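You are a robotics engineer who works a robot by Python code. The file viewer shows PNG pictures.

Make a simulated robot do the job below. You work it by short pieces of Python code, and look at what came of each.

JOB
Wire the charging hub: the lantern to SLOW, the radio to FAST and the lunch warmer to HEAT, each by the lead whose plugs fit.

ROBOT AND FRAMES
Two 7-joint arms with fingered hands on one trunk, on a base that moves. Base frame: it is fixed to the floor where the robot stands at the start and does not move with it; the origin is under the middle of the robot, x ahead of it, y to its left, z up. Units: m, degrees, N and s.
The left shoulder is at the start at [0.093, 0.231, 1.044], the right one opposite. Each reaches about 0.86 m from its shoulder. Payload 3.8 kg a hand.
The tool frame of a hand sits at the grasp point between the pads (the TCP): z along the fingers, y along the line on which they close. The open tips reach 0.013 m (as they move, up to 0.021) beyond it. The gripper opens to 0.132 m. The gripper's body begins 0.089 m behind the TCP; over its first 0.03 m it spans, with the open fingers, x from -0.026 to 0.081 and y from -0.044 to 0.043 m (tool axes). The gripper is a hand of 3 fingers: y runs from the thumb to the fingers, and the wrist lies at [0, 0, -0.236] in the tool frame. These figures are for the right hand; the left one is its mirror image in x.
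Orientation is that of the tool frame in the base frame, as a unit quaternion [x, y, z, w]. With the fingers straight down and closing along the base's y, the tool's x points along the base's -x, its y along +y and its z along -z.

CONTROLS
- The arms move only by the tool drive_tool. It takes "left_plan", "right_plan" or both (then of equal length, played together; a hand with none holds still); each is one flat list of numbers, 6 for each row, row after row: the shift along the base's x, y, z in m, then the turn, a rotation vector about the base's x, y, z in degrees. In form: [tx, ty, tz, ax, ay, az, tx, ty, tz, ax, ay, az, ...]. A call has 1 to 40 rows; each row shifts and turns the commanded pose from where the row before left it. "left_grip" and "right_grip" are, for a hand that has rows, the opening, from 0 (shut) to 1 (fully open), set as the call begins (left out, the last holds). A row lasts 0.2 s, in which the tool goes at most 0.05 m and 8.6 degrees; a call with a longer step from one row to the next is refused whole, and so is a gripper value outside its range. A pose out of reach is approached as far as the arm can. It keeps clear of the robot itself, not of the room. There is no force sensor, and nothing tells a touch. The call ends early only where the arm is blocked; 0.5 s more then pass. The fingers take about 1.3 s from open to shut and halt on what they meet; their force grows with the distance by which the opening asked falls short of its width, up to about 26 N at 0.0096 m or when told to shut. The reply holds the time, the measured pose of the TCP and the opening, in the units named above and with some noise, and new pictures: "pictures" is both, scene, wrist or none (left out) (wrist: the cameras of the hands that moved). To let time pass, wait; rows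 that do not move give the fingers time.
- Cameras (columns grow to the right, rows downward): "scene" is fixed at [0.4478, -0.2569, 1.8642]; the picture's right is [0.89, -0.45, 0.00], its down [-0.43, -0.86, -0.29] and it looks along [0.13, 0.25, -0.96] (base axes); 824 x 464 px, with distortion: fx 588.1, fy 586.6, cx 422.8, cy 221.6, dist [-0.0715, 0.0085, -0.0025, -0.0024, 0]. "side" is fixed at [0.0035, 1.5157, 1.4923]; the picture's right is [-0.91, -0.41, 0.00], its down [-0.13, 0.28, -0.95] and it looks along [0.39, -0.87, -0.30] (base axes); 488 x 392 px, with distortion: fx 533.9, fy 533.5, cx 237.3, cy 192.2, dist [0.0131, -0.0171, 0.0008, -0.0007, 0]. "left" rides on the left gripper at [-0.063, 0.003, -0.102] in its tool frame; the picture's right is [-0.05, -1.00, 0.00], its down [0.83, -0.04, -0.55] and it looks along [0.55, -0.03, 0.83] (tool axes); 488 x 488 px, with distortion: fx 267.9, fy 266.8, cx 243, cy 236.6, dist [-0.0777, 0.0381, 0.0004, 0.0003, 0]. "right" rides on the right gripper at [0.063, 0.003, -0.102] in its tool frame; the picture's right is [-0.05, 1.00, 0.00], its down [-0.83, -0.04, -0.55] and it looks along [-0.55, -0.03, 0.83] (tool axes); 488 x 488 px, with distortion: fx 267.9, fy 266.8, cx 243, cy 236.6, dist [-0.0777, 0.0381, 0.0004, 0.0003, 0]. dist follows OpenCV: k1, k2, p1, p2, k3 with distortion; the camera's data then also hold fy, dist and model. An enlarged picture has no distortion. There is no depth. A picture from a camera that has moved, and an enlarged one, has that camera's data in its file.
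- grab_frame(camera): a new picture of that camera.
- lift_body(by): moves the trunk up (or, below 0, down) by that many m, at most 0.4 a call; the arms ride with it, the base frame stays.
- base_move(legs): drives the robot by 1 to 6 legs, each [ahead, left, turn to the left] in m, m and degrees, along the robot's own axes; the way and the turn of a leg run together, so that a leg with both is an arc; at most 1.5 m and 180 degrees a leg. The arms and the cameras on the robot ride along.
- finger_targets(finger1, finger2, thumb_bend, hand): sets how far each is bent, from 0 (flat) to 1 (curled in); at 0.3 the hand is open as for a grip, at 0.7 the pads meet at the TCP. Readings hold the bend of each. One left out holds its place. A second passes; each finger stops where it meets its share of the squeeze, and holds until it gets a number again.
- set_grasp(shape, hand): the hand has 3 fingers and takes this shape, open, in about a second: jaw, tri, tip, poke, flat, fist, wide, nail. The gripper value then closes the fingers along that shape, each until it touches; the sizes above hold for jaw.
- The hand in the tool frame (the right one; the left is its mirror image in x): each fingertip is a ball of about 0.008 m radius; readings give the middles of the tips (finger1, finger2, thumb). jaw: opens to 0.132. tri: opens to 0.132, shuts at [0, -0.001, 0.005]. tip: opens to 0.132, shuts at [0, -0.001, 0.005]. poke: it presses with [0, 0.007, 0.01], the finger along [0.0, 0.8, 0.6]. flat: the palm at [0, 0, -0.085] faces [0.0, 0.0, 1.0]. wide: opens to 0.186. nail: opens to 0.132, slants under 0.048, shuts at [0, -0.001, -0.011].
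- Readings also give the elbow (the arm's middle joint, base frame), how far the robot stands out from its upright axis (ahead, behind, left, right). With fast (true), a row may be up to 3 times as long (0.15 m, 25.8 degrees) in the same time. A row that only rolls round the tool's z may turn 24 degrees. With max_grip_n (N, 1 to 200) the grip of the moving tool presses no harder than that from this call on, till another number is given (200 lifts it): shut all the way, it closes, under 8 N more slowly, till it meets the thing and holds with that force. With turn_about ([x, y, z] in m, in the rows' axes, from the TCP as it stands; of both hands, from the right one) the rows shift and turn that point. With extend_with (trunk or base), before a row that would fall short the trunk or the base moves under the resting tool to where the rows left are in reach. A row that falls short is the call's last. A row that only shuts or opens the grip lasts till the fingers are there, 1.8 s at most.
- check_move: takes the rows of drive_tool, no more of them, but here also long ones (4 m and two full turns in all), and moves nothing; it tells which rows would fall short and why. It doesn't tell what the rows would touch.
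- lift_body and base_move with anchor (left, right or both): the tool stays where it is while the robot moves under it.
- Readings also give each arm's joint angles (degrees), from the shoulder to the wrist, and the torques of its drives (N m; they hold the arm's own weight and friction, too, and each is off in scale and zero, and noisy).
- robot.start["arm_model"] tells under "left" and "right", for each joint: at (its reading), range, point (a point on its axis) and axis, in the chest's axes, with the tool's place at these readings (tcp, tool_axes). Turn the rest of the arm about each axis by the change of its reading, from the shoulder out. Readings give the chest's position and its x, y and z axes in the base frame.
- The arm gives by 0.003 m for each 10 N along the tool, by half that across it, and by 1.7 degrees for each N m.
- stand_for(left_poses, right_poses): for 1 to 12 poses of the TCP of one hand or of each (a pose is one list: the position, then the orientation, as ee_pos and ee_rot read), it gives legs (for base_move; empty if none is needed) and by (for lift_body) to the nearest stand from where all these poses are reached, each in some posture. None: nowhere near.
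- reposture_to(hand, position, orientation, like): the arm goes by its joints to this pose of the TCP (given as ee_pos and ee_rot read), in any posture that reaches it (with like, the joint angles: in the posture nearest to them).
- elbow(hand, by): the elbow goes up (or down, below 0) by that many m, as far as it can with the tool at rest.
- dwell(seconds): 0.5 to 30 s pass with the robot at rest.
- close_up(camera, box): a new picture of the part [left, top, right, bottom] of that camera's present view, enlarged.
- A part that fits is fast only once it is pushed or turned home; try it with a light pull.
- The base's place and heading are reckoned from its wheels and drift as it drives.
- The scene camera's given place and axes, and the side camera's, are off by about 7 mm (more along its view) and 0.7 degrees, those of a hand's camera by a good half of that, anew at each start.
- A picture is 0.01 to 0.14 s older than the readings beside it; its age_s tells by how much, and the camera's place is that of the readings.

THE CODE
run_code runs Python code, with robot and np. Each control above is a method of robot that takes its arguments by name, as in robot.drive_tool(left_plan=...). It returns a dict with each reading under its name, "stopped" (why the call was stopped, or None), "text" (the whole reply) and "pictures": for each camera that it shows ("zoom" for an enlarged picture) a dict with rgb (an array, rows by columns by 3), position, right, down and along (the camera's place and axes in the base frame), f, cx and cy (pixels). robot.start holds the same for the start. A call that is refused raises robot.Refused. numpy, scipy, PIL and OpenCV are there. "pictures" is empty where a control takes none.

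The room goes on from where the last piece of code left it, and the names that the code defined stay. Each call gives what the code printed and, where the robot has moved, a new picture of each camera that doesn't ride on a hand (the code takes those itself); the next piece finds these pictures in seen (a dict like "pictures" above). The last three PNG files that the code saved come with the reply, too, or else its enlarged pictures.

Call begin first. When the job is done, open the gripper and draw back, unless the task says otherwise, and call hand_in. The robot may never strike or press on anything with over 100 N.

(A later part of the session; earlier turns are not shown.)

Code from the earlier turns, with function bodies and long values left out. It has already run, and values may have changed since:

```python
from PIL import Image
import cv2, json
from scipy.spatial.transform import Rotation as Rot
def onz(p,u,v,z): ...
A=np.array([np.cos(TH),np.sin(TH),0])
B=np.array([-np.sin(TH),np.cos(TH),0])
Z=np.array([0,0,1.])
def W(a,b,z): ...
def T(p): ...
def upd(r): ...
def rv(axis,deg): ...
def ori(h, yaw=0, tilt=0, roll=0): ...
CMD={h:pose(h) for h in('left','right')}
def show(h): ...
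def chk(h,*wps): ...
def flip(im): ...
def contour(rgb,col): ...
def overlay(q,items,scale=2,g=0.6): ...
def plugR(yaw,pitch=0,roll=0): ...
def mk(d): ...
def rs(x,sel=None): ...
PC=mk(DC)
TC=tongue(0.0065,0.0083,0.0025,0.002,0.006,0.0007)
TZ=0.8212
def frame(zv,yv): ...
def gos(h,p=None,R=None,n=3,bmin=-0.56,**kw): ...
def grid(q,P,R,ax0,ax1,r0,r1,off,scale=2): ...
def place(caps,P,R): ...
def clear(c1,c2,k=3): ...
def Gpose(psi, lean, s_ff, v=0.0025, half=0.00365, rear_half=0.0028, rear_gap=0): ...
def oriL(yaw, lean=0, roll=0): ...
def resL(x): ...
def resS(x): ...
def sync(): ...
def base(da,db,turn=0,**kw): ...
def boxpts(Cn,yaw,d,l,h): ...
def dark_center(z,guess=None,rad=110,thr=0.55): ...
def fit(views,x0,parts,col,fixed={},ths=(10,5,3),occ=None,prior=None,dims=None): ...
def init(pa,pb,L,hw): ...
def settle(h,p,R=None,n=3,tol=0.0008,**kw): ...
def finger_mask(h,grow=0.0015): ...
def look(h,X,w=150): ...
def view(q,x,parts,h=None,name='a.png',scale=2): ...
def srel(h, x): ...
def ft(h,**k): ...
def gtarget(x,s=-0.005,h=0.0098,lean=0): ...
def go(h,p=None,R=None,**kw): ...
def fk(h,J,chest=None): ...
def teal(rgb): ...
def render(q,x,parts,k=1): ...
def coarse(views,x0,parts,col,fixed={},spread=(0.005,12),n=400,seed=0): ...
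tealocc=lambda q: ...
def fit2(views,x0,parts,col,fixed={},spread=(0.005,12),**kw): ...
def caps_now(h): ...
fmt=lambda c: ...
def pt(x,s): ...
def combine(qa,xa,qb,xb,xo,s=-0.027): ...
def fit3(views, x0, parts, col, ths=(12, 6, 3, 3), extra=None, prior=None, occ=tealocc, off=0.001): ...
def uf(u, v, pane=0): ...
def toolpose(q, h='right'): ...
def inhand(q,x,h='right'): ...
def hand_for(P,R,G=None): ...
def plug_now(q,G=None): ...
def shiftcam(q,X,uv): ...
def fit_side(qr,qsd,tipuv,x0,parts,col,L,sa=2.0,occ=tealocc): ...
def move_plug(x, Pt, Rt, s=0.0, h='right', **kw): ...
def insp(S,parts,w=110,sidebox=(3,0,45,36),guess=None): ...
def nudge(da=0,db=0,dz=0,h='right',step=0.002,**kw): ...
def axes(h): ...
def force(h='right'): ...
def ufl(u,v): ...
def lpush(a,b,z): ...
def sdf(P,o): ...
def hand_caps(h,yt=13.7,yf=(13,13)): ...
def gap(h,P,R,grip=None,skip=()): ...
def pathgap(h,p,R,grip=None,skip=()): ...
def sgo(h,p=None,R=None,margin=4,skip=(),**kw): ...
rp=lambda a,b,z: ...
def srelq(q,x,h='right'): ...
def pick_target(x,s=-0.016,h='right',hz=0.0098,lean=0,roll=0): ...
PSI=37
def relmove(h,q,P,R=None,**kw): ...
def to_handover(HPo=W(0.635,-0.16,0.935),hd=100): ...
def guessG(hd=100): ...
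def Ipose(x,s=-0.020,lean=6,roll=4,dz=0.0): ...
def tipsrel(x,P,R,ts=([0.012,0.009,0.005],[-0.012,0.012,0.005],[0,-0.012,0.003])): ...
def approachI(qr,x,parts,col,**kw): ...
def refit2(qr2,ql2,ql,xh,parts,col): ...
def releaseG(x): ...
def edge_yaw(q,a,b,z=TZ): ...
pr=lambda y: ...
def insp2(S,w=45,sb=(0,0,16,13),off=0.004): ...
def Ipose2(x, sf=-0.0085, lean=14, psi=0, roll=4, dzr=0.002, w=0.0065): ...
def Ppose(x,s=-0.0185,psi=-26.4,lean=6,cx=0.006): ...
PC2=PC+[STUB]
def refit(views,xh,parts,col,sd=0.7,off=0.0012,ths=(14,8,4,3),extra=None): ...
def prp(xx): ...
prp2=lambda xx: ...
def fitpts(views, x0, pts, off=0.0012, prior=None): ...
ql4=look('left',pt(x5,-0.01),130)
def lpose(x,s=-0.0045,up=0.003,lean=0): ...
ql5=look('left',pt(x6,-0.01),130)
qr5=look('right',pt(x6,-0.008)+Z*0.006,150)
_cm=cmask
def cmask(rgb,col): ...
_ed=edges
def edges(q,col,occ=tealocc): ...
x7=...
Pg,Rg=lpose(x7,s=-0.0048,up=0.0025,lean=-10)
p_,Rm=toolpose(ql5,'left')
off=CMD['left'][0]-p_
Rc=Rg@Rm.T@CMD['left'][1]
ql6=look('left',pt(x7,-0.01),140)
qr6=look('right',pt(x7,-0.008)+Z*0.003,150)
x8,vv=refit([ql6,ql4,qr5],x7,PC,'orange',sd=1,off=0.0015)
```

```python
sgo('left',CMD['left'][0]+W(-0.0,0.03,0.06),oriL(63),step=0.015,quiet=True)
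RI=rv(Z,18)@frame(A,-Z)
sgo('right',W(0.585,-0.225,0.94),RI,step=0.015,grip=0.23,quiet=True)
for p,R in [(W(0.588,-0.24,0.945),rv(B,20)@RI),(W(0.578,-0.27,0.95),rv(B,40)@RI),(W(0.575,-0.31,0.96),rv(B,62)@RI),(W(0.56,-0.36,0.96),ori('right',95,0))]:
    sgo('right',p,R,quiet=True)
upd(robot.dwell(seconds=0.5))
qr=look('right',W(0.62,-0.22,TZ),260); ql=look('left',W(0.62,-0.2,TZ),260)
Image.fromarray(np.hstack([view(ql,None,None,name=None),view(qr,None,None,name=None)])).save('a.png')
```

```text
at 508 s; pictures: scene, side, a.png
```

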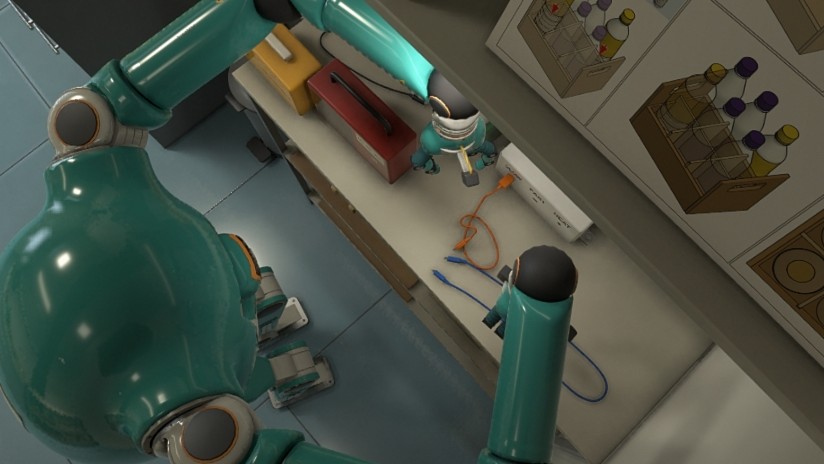

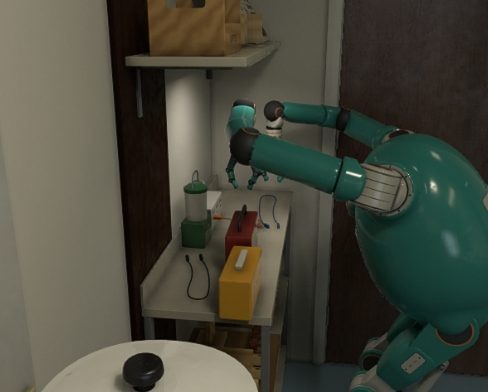

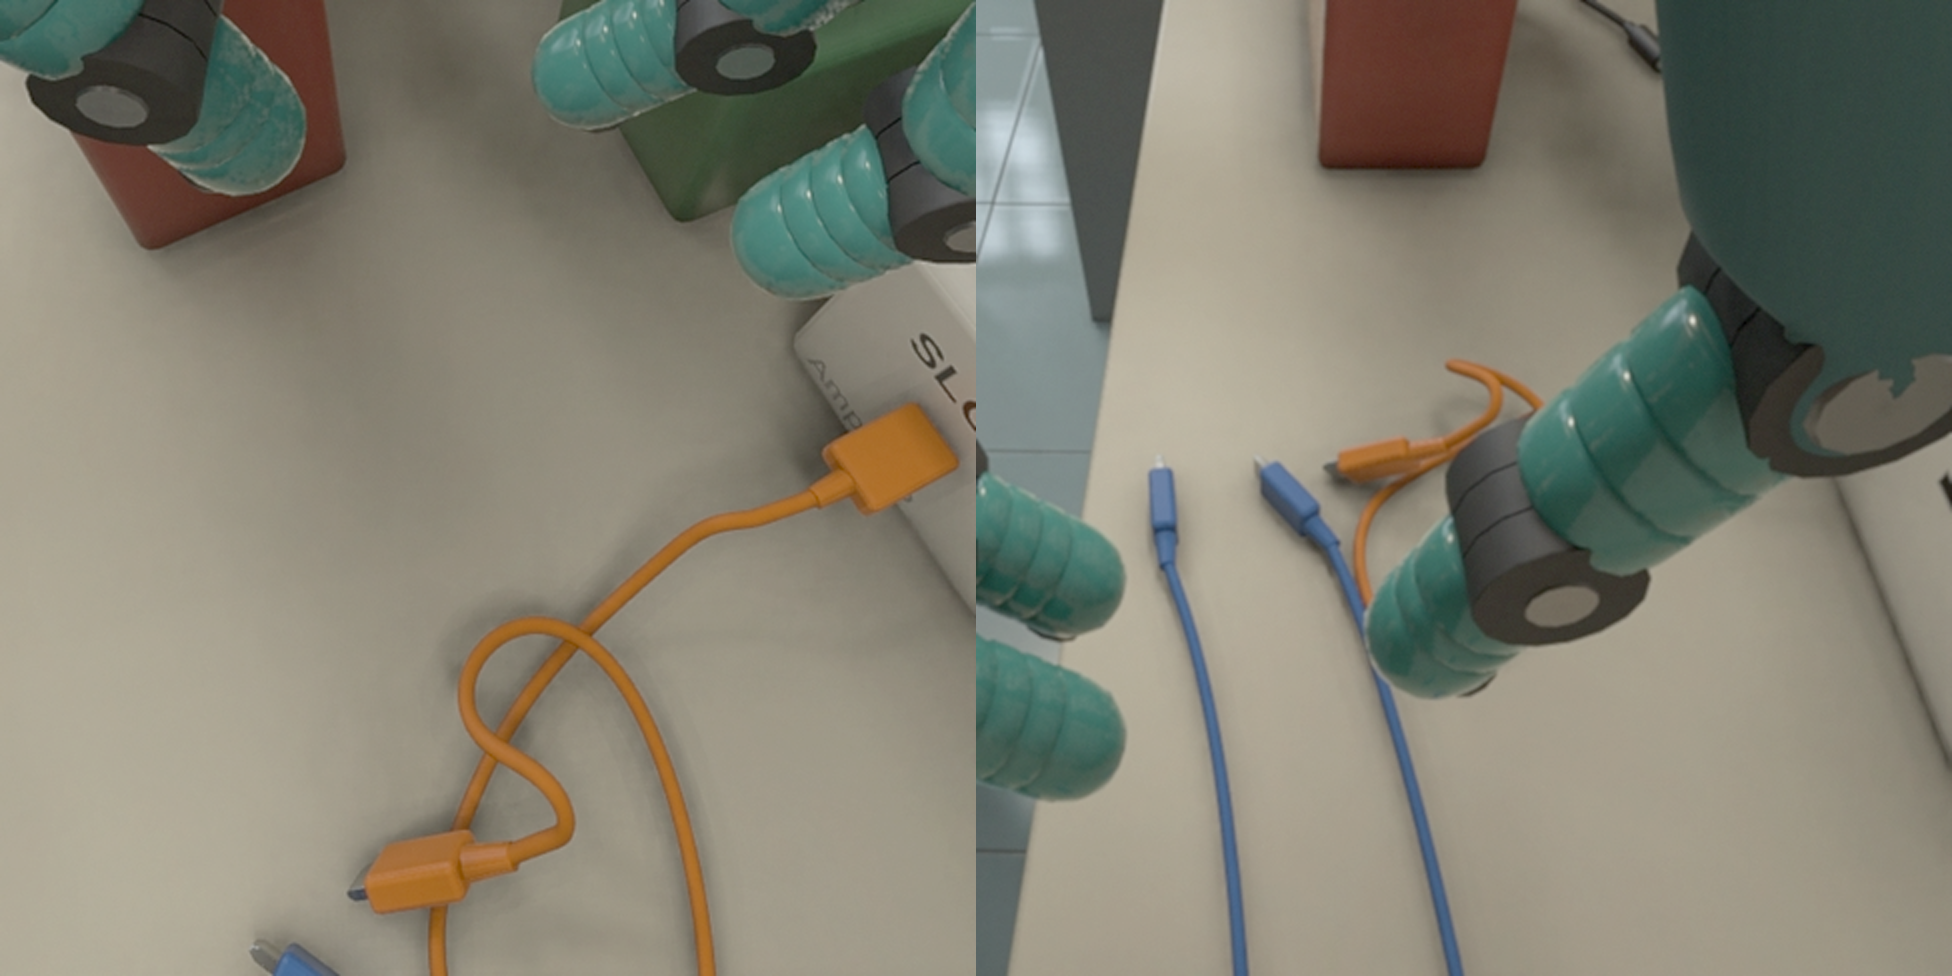

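```python
X=onz(ql,*uf(372,880),TZ+0.007); print(T(X))
qla=look('left',X+A*0.012,70); qla['col']='orange2'; qra=look('right',X+A*0.012,70); qra['col']='orange2'
sgo('right',W(0.54,-0.40,0.97),ori('right',95,0),quiet=True)
Rg=oriL(148); wps=[(W(0.60,-0.17,0.97),oriL(105)),(X+W(0.005,0,0.06),Rg)]
c_=chk('left',*wps,(X+W(0.005,0,0.005),Rg)); assert 'every row' in c_['text']
for p,R in wps: sgo('left',p,R,step=0.02,dstep=6,quiet=True)
show('left'); upd(robot.dwell(seconds=0.5))
qlb=look('left',X+A*0.012,110); qlb['col']='orange2'
x=coarse([qla,qlb,qra],[*T(X),187,-8,90],PC,'orange2',spread=(0.003,14))
x,vv=fit3([qlb,qla,qra],x,PC,'orange2',off=0.0015)
Image.fromarray(np.hstack([cv2.resize(view(v_,x,PC+[TC],name=None),(650,650)) for v_ in vv])).save('a.png')
```

```text
[ 0.5843 -0.2148  0.8282]
every row is in reach
left fingertips at the last pose, as now bent (base frame): [[0.649, -0.015, 0.829], [0.619, -0.031, 0.829], [0.617, -0.08, 0.83]]
left T [ 0.5874 -0.215   0.8885] err mm [-2.  -0.3  0.3] rot err [-0.2 -0.3  0.1] open 0.056 J [122.9, 24.4, -84.9, 75.3, -78.9, 82.8, -30.7] elbow [0.561 0.081 1.153] stopped None
fit [  0.586   -0.2174   0.8312 167.1458 -32.5307  68.1066] n [352, 492, 355] rms 0.85 aux [ 0.6 -2.6 -0.5  0.8  1.6  1.  -1.7 -1.  -1. ] sd [0.43 0.23 1.22 0.17 0.34 0.62]
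at 513 s; pictures: scene, side, a.png
```

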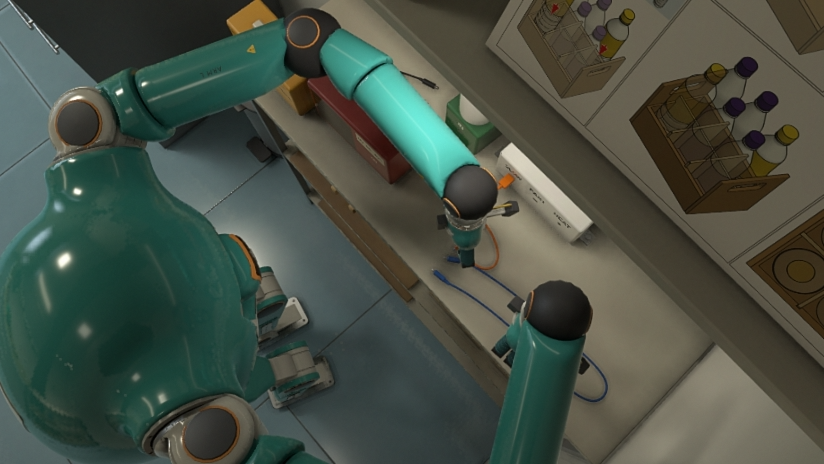

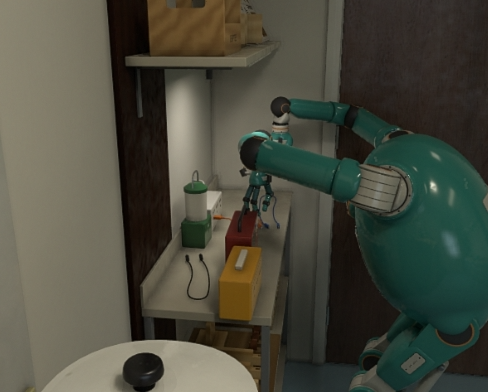

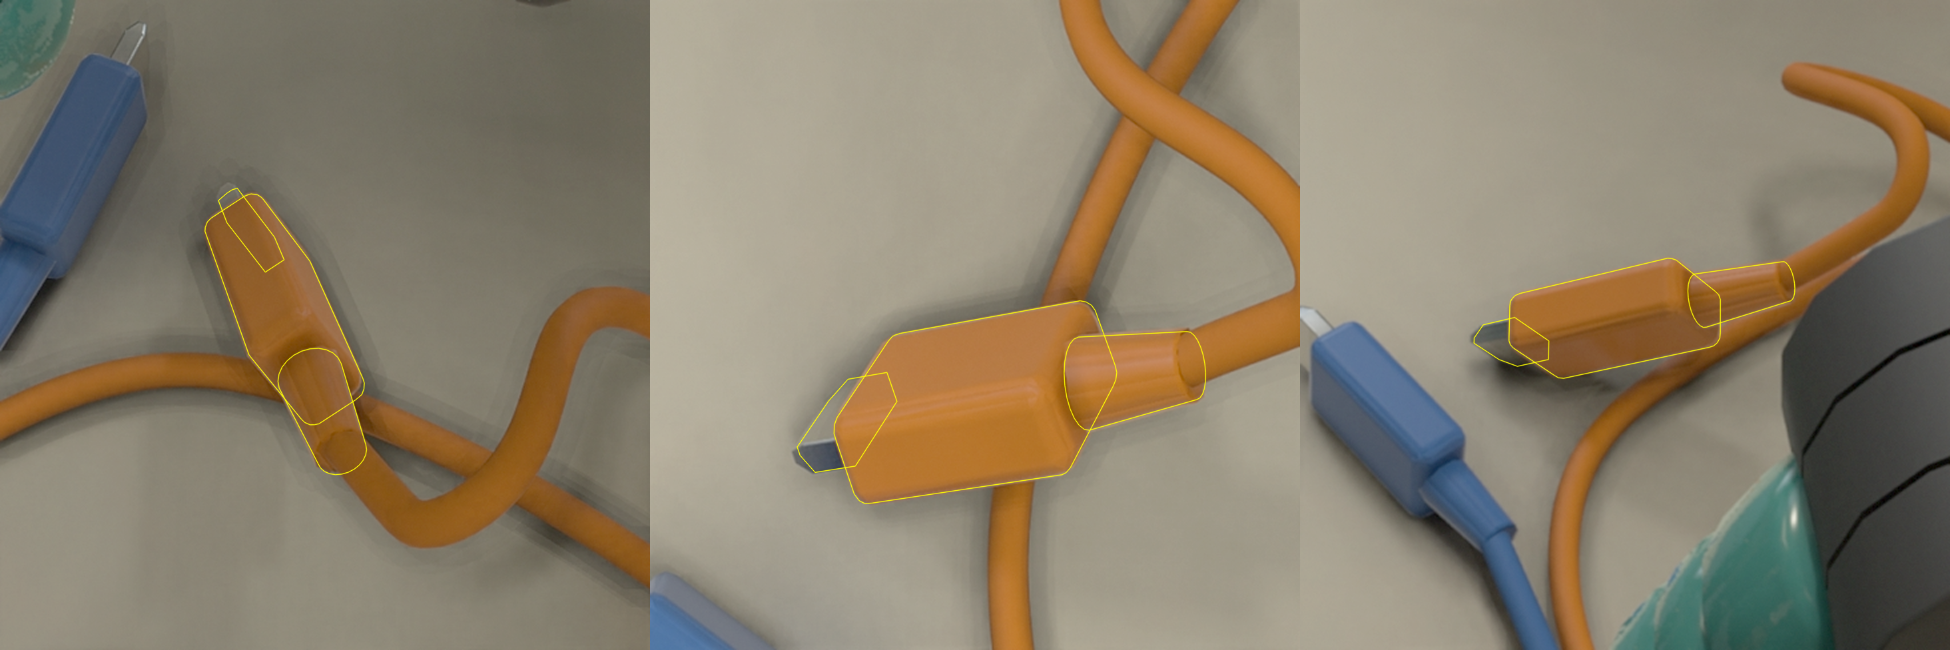

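```python
Rg=oriL(x[3]-PSI); P0=W(*x[:3])
vs=[]
for d,R_ in [(W(-0.005,-0.02,0.05),oriL(175,10)),(W(0.03,0.02,0.045),oriL(100,0)),(W(0.003,0,0.04),Rg)]:
    sgo('left',P0+d,R_,step=0.015,dstep=6,quiet=True); upd(robot.dwell(seconds=0.5))
    q_=look('left',pt(x,-0.012),125); q_['col']='orange2'; vs.append(q_)
x,vv=fit3(vs[::-1]+[qlb,qla,qra],x,PC,'orange2',off=0.0013,ths=(16,8,4,3))
xb=fit2([vs[2],vs[0]],[0.563,-0.222,TZ+0.0065,130,0,90],PC,'blue',fixed={2:TZ+0.0065,4:0})
im=flip(overlay(vv[0],[(W(*x[:3]),plugR(*x[3:6]),PC+[TC]),(W(*xb[:3]),plugR(*xb[3:6]),PC+[TC])],scale=2))
Image.fromarray(np.hstack([im,view(vv[2],x,PC+[TC],name=None)])).save('a.png')
```

```text
fit [  0.5849  -0.2163   0.8315 166.4681 -33.385   66.8182] n [320, 377, 360, 361, 52, 358] rms 0.83 aux [-1.4  0.1  0.9 -2.2 -1.4  0.5 -1.4  0.7  0.1 -1.3 -0.1 -0.1 -0.7  2.3  1.6 -2.  -1.5 -1.3 -1.  -0.2 -1.2] sd [0.31 0.32 0.92 0.21 0.37 0.46]
fit [  0.5585  -0.2199   0.8277 127.409    0.      89.7711] n [404, 40] rms 1.01
at 521 s; pictures: scene, side, a.png
```

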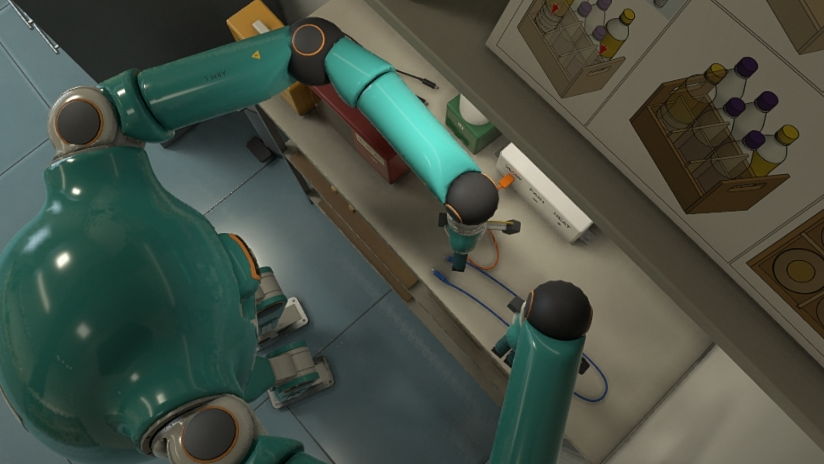

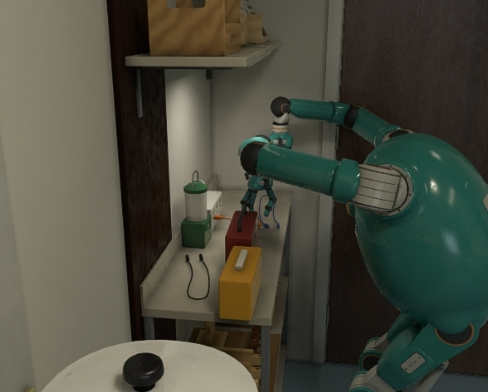

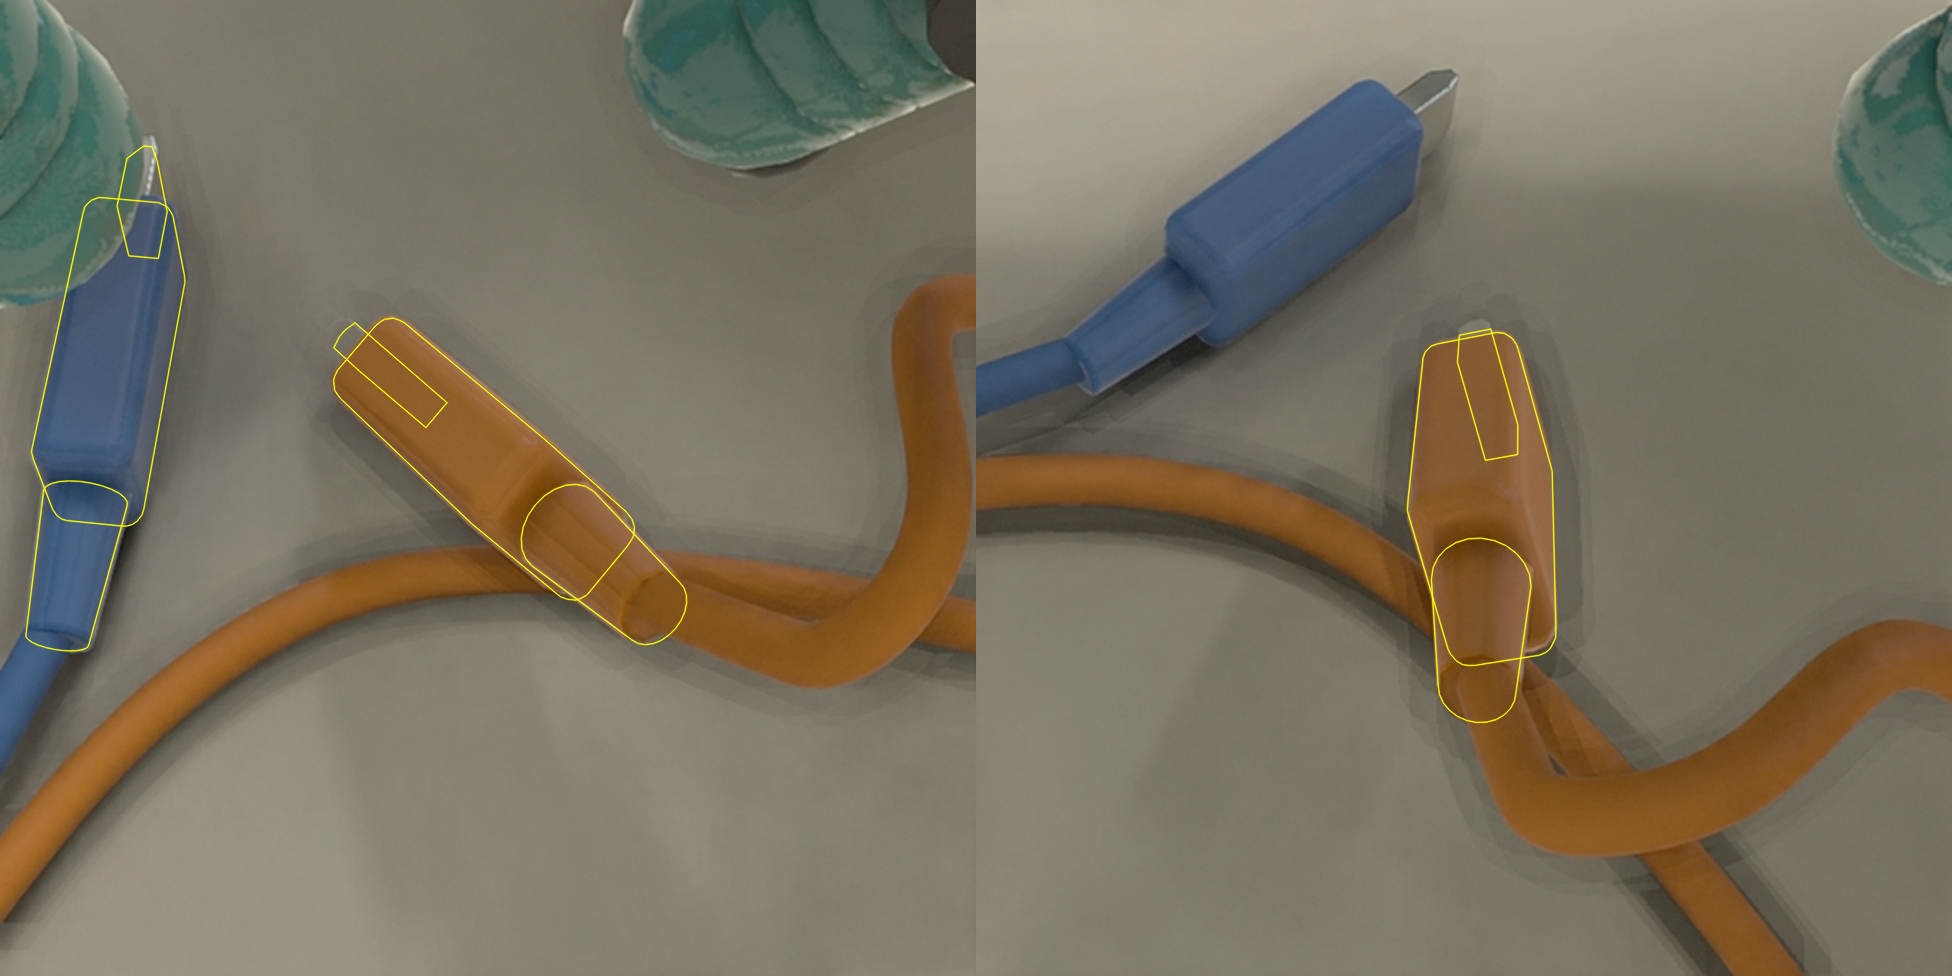

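```python
xO=x.copy(); xO[2]-=0.0006
Pg,Rg=lpose(xO,s=-0.0055,up=0.0025,lean=-25); print(T(Pg))
c_=chk('left',(Pg+Z*0.02,Rg),(Pg,Rg)); assert 'every row' in c_['text']
ft('left',finger1=0.42,finger2=0.61,thumb_bend=0.655)
print(gap('left',Pg,Rg)[:2])
p_,Rm=toolpose(vs[2],'left'); off=CMD['left'][0]-p_; Rc=Rg@Rm.T@CMD['left'][1]; print(off*1000)
sgo('left',Pg+off-Rg[:,2]*0.018,Rc,step=0.006,dstep=4,quiet=True); upd(robot.dwell(seconds=0.5))
q_=look('left',pt(x,-0.012),140); q_['col']='orange2'
x9,vv=refit([q_]+vs,xO,PC,'orange2',sd=0.7,off=0.0013); print(srelq(q_,x9,'left'))
view(vv[0],x9,PC+[TC])
```

```text
[ 0.5897 -0.2219  0.8421]
every row is in reach
left fingertips at the last pose, as now bent (base frame): [[0.662, -0.033, 0.854], [0.631, -0.038, 0.84], [0.615, -0.083, 0.833]]
left tips [[-0.0116, 0.0543, 0.0044], [0.0117, 0.0229, 0.005], [0.0, -0.0186, 0.0039]] bend [0.42, 0.61, 0.64] 0.0574
[(2.6, 'table', 'th0'), (96.0, 'hub', 'f11')]
[2.3866 1.4853 0.6481]
fit [  0.5852  -0.2161   0.8294 166.4542 -33.2746  66.5543] n [312, 361, 377, 326] rms 0.79 aux [-1.3 -1.2 -0.4 -0.7  0.   0.2  1.  -0.2 -0.4 -1.2 -1.6 -1.7 -2.3] sd [0.12 0.25 0.95 0.21 0.43 0.4 ]
[[-57.6428  -0.417   36.1796]
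 [-20.4506   8.3104  27.8261]
 [ -6.0921  26.561   -6.9394]]
at 524 s; pictures: scene, side, a.png
```

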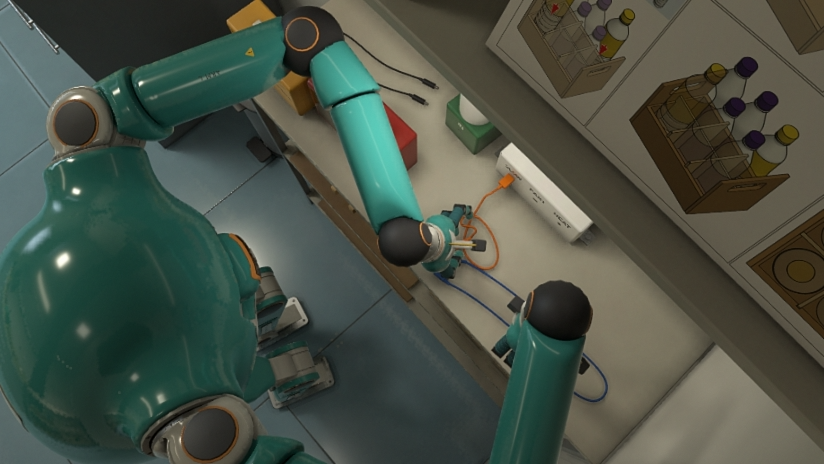

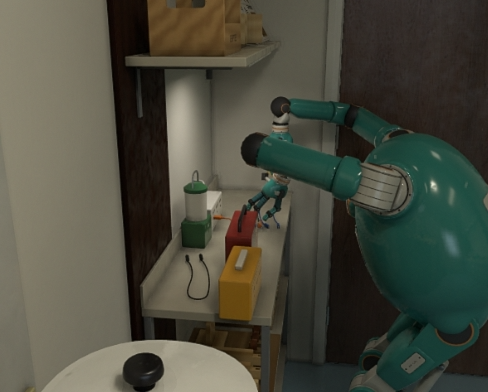

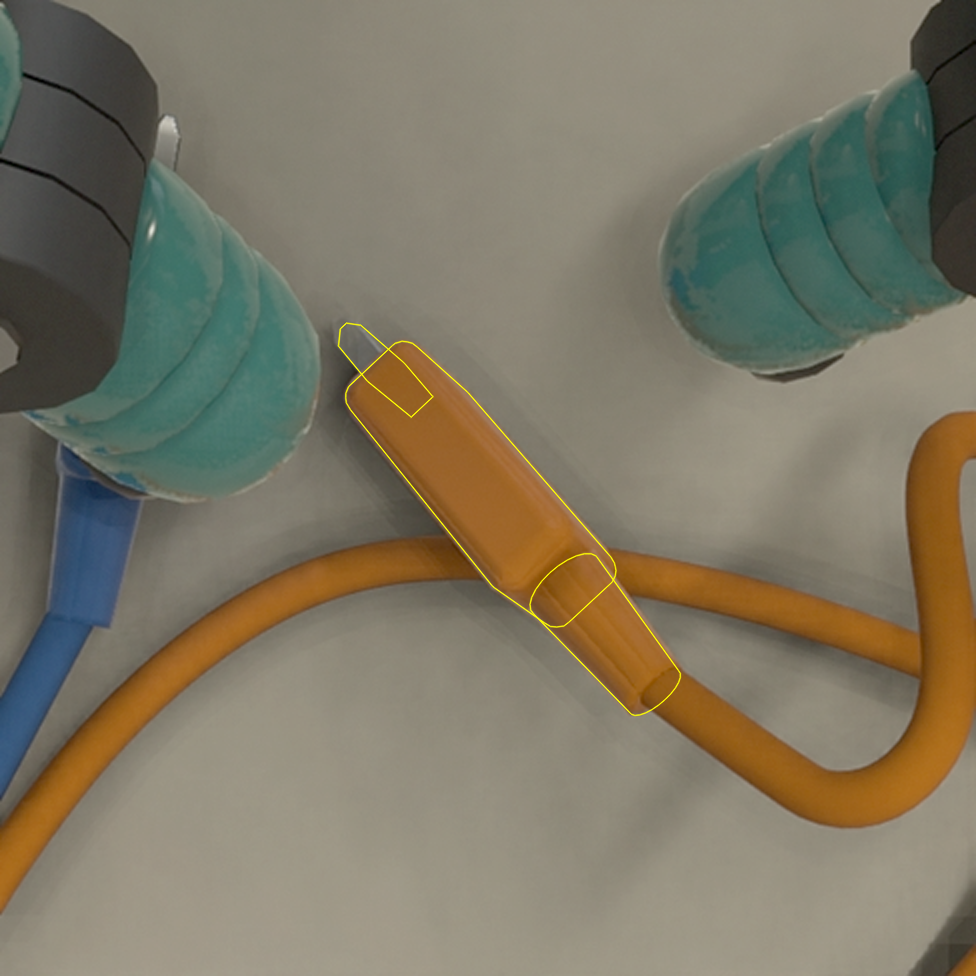

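```python
Pg,Rg=lpose(x9,s=-0.0055,up=0.0018,lean=-25)
c=Pg+Rg@np.array([0.006,-0.0003,0.0045]); Rg=rv(plugR(*x9[3:6])[:,0],-6)@Rg; Pg=c-Rg@np.array([0.006,-0.0003,0.0045]); print(T(c)[2]-TZ,gap('left',Pg,Rg)[:1])
relmove('left',q_,Pg,Rg,step=0.004,max_grip_n=10); upd(robot.dwell(seconds=0.5))
q1=look('left',pt(x,-0.012),140); q1['col']='orange2'
x10,vv=refit([q1,q_]+vs[:2],x9,PC,'orange2',sd=1,off=0.0013); print(srelq(q1,x10,'left'))
ft('left',finger2=0.73,thumb_bend=0.72); upd(robot.dwell(seconds=0.5))
q2=look('left',pt(x,-0.012),140); q2['col']='orange2'
x11=fit2([q2],x10+[0,0,0,0,0,12],PC,'orange2',spread=(0.0015,8)); print(srelq(q2,x11,'left'))
Image.fromarray(np.hstack([view(vv[0],x10,PC+[TC],name=None),view(q2,x11,PC+[TC],name=None)])).save('a.png')
```

```text
0.012578227392190944 [(-0.6, 'table', 'th0')]
left T [ 0.5892 -0.2229  0.8421] err mm [-1.1 -0.9  2.4] rot err [-0.3  0.  -0.1] open 0.059 J [124.1, 18.8, -94.6, 88.8, -104.3, 79.7, -23.7] elbow [0.55  0.051 1.149] stopped None
fit [  0.5848  -0.2168   0.8274 166.7311 -33.2082  67.3436] n [380, 310, 362, 379] rms 0.89 aux [-0.2 -1.1 -0.6 -0.9 -2.  -1.1 -0.5 -1.  -0.6 -2.1 -1.8 -2.2 -2.2] sd [0.1  0.34 0.78 0.24 0.48 0.41]
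[[-52.494  -13.3042  29.5359]
 [-15.22    -5.4099  20.7303]
 [ -1.1182   8.8375 -14.1948]]
left tips [[-0.0116, 0.0543, 0.0044], [0.0114, 0.0128, 0.0053], [-0.0003, -0.0065, 0.0026]] bend [0.42, 0.67, 0.72] 0.0463
fit [  0.5849  -0.2164   0.8305 166.1906 -32.7558  78.7066] n [237] rms 0.96
[[-50.89    -8.8005  31.2308]
 [ -7.8553  -1.8005  12.4938]
 [ -5.9922   3.2896  -9.5809]]
at 528 s; pictures: scene, side, a.png
```

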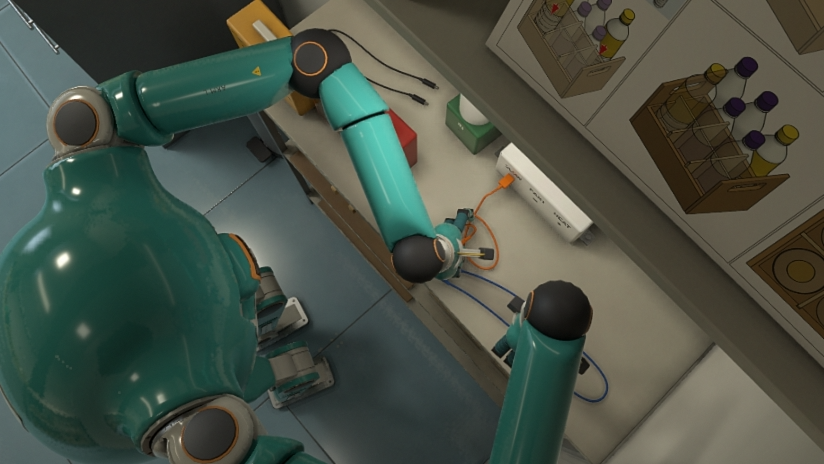

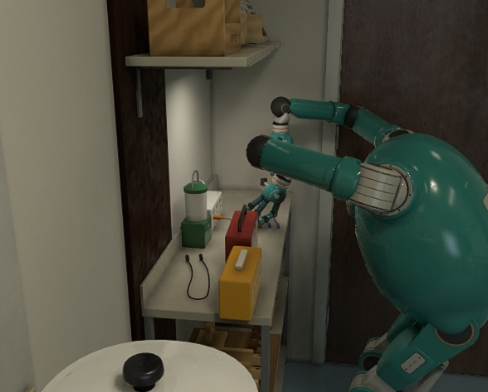

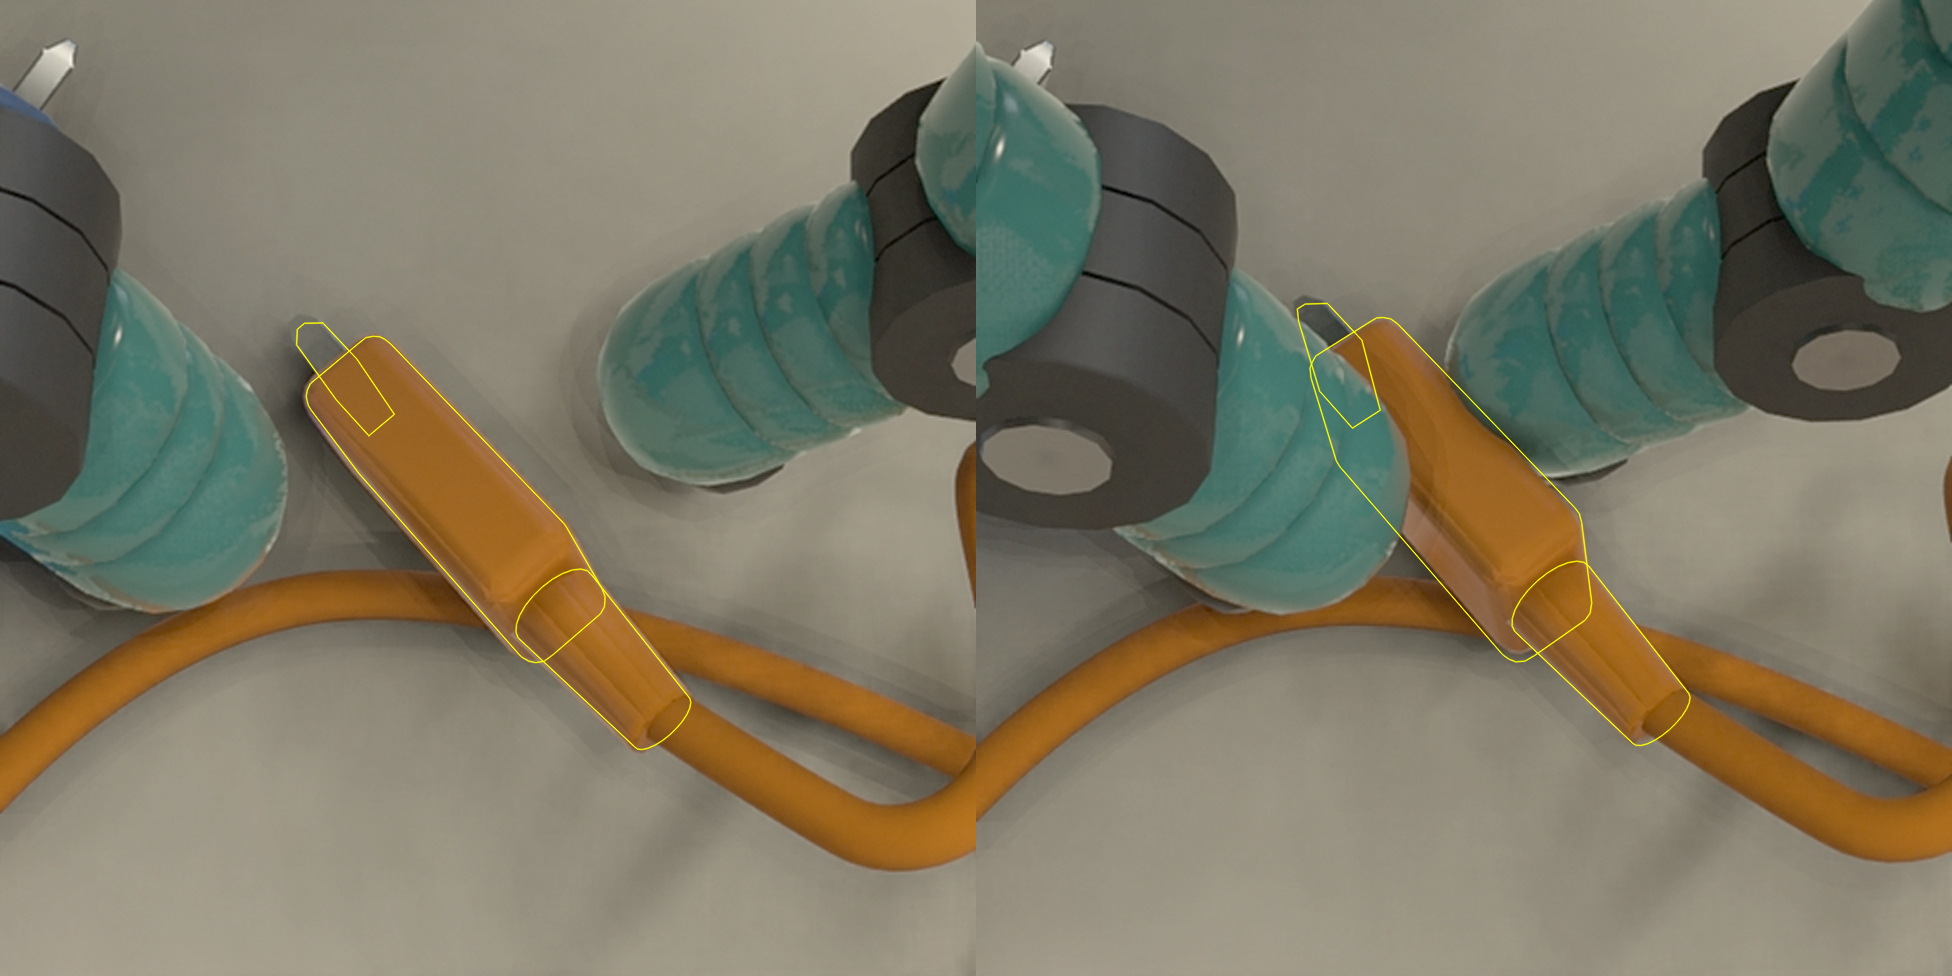

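```python
go('left',CMD['left'][0]+Z*0.03,step=0.006,quiet=True)
sgo('left',W(0.60,-0.19,0.92),oriL(105,-8),step=0.012,dstep=4,quiet=True)
sgo('right',W(0.56,-0.36,0.96),ori('right',95,0),quiet=True)
ql,qr=to_handover(); ql['col']='orange2'
x=coarse([ql,qr],np.array(guessG())+[0,0.002,0,0,-8,-10],PC,'orange',spread=(0.003,6)); x,vv=fit3([qr,ql],x,PC2,'orange',off=0.0015)
print(srelq(vv[1],x,'left'))
Image.fromarray(np.hstack([view(vv[1],x,PC+[TC],name=None),view(vv[0],x,PC+[TC],name=None)])).save('a.png')
```

```text
every row is in reach
right fingertips at the last pose, as now bent (base frame): [[0.632, -0.065, 0.908], [0.619, -0.044, 0.908], [0.624, -0.055, 0.955]]
right T [ 0.5867 -0.2157  0.929 ] err mm [ 1.7 -0.7 -1. ] rot err [-0.2 -0.2 -0.3] open 0.0297 J [41.6, 62.3, -44.8, 137.3, -33.3, -40.4, -95.9] elbow [ 0.183 -0.527  0.928] stopped None
fit [ 0.6374 -0.1499  0.924  99.8179 -3.4533 88.5512] n [379, 320] rms 1.24 aux [ 0.2 -0.1 -2.   0.9 -1. ] sd [0.83 0.89 0.13 0.26 0.27 0.85]
[[-52.9964  -0.1877  31.2804]
 [ -9.7491   2.186   11.8872]
 [ -7.7293   5.7358 -10.4733]]
at 541 s; pictures: scene, side, a.png
```

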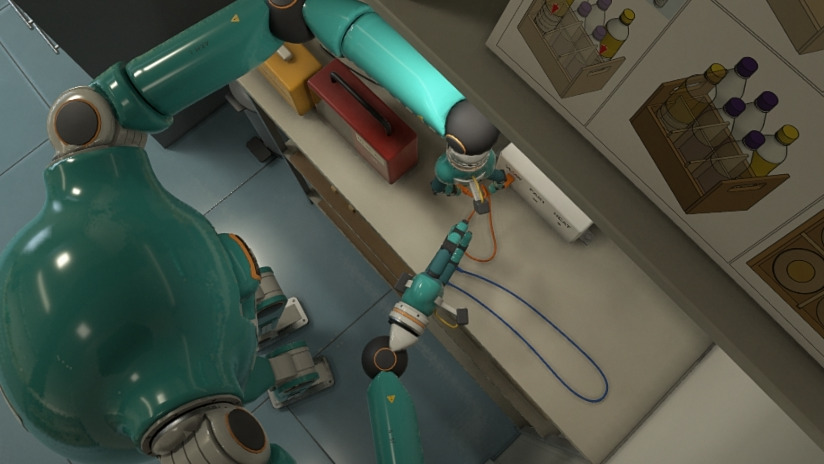

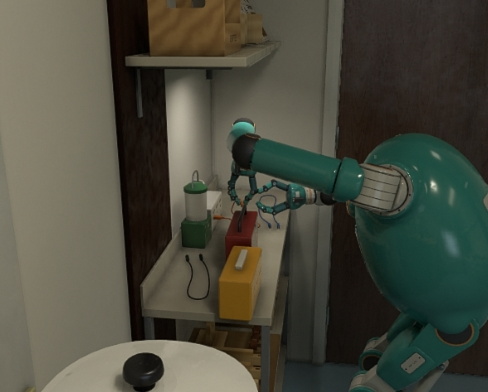

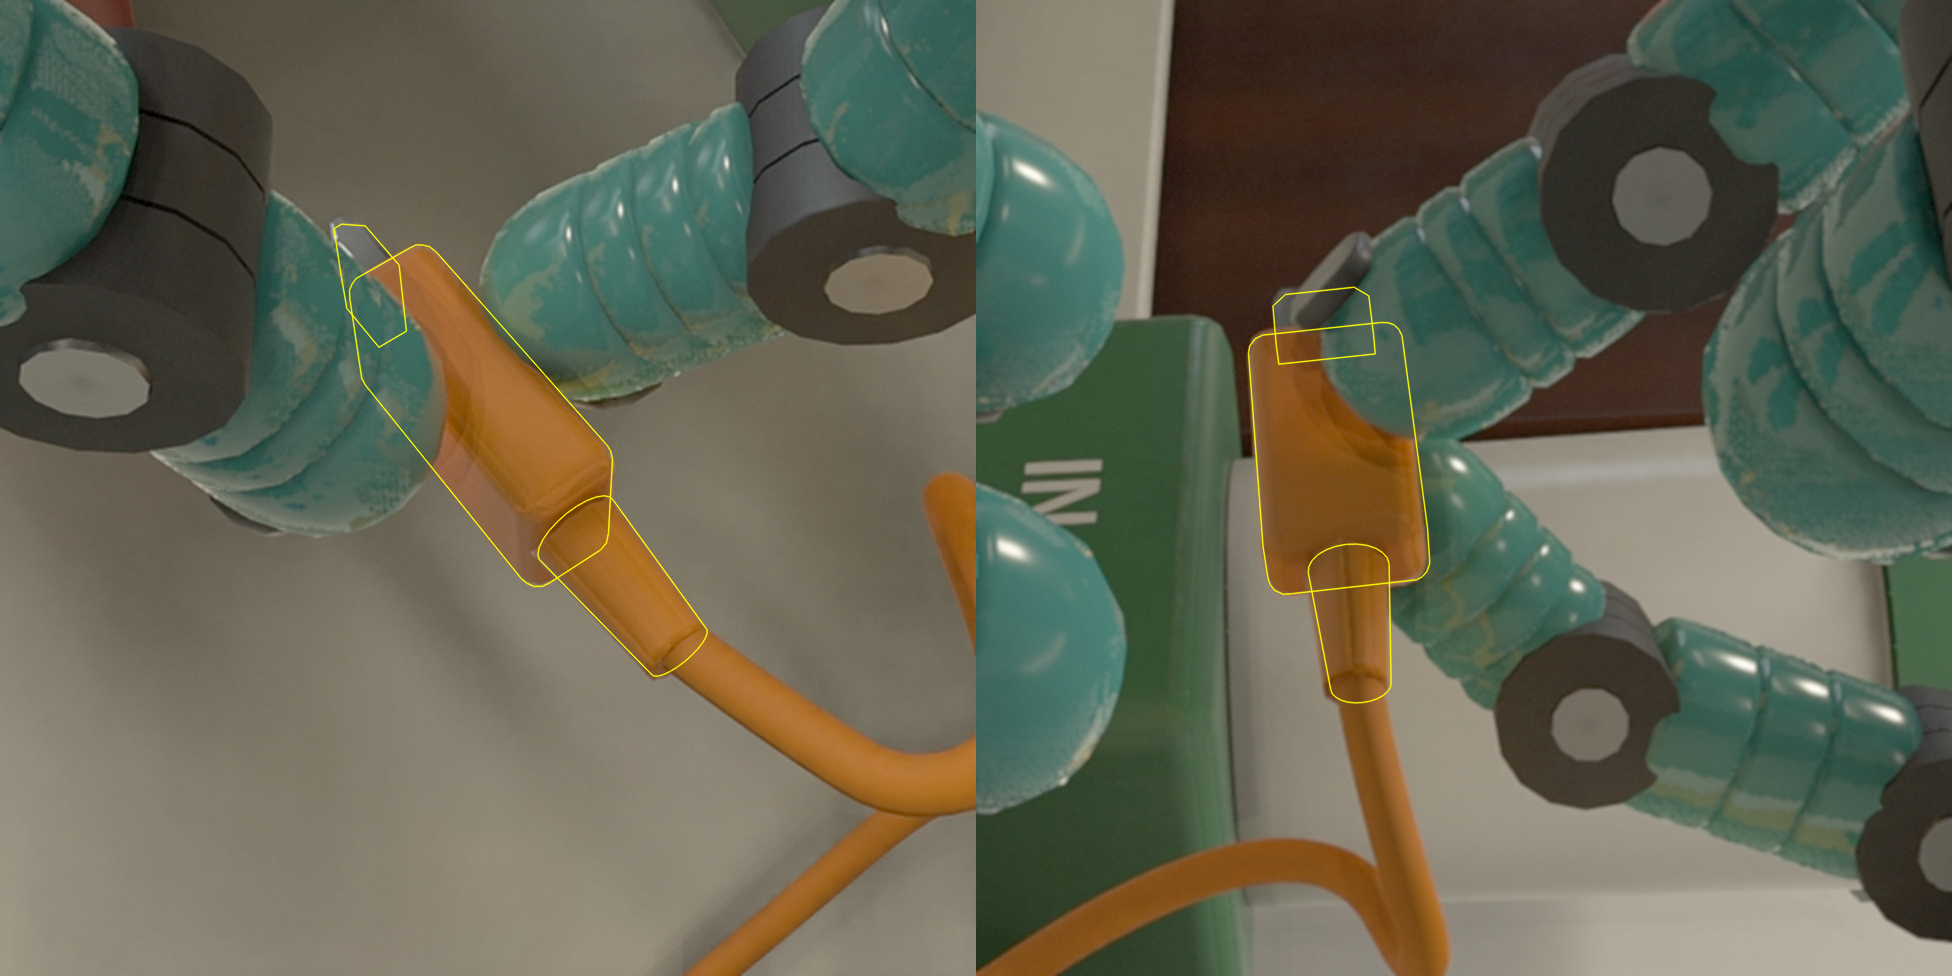

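```python
cl=caps_now('left')
for psi in (0,3,6):
    Pi,Ri,b=Ipose2(x,sf=-0.0085,psi=psi,lean=13); print('  psi',psi,fmt(clear(cl,place(hand_caps('right',13.7,(11,13.7)),Pi,Ri))),fmt(clear(cl,place(hand_caps('right',23,(23,23)),Pi,Ri),1)))
def approach2(qr,x,back=0.002,**kw):
    Pi,Ri,b=Ipose2(x,**kw); Rp=plugR(*x[3:6]); p,Rm=toolpose(qr); off=CMD['right'][0]-p
    Ric=Ri@Rm.T@CMD['right'][1]
    go('right',Pi+off-Ri[:,2]*0.035-Rp[:,0]*0.008,Ric,step=0.012,dstep=4,quiet=True)
    go('right',Pi+off-Ri[:,2]*0.012-Rp[:,0]*0.006,step=0.006,quiet=True)
    go('right',Pi+off-Rp[:,0]*back,step=0.004); upd(robot.dwell(seconds=0.5))
    return look('left',pt(x,-0.015),140),look('right',pt(x,-0.015),130)
KW=dict(sf=-0.0085,psi=2,lean=13,roll=2,dzr=0.0018)
ql2,qr2=approach2(qr,x,**KW)
x2=coarse([qr2],x,PC2,'orange',fixed={3:x[3],4:x[4],5:x[5]},spread=(0.001,0))
x2,vv=refit([qr2,qr,ql],x2,PC2,'orange',ths=(8,4,3)); print(srelq(qr2,x2))
Pi,Ri,b=Ipose2(x2,**KW); p_,Rm=toolpose(qr2); print('to go',plugR(*x2[3:6]).T@(Pi-p_)*1000,np.degrees(Rot.from_matrix(plugR(*x2[3:6]).T@Ri@Rm.T@plugR(*x2[3:6])).as_rotvec()))
Image.fromarray(np.hstack([view(ql2,None,None,name=None),view(vv[0],x2,PC+[TC],name=None)])).save('a.png')
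```

```text
psi 0 [(-1.3, 'th0', 'th0'), (-0.5, 'f20', 'th0'), (1.4, 'th1', 'th1')] [(2.2, 'th1', 'th1')]
  psi 3 [(-2.3, 'th0', 'th0'), (-1.0, 'f20', 'th0'), (-0.8, 'th1', 'th1')] [(-0.1, 'th1', 'th1')]
  psi 6 [(-3.5, 'th0', 'th0'), (-3.0, 'th1', 'th1'), (-2.3, 'th0', 'th1')] [(-2.4, 'th1', 'th1')]
right T [ 0.6355 -0.1748  0.9286] err mm [ 0.8 -2.   1.9] rot err [-0.3 -0.  -0.7] open 0.0297 J [55.5, 57.8, -52.3, 128.7, -25.0, -38.0, -103.6] elbow [ 0.245 -0.515  0.937] stopped None
fit [ 0.6368 -0.1484  0.9246 99.871  -3.3953 89.0453] n [387, 348, 320] rms 1.34 aux [-1.1  0.5  0.6 -0.8  0.9 -1.   1.7  0.7 -1. ] sd [0.46 0.66 0.1  0.23 0.15 0.51]
[[-36.0484 -21.0412   1.0693]
 [-13.3947 -22.3565  -5.1421]
 [-23.5403  25.6423  -1.2331]]
to go [ 4.4855 -1.4408  1.0209] [0.2416 0.1527 0.0844]
at 545 s; pictures: scene, side, a.png
```

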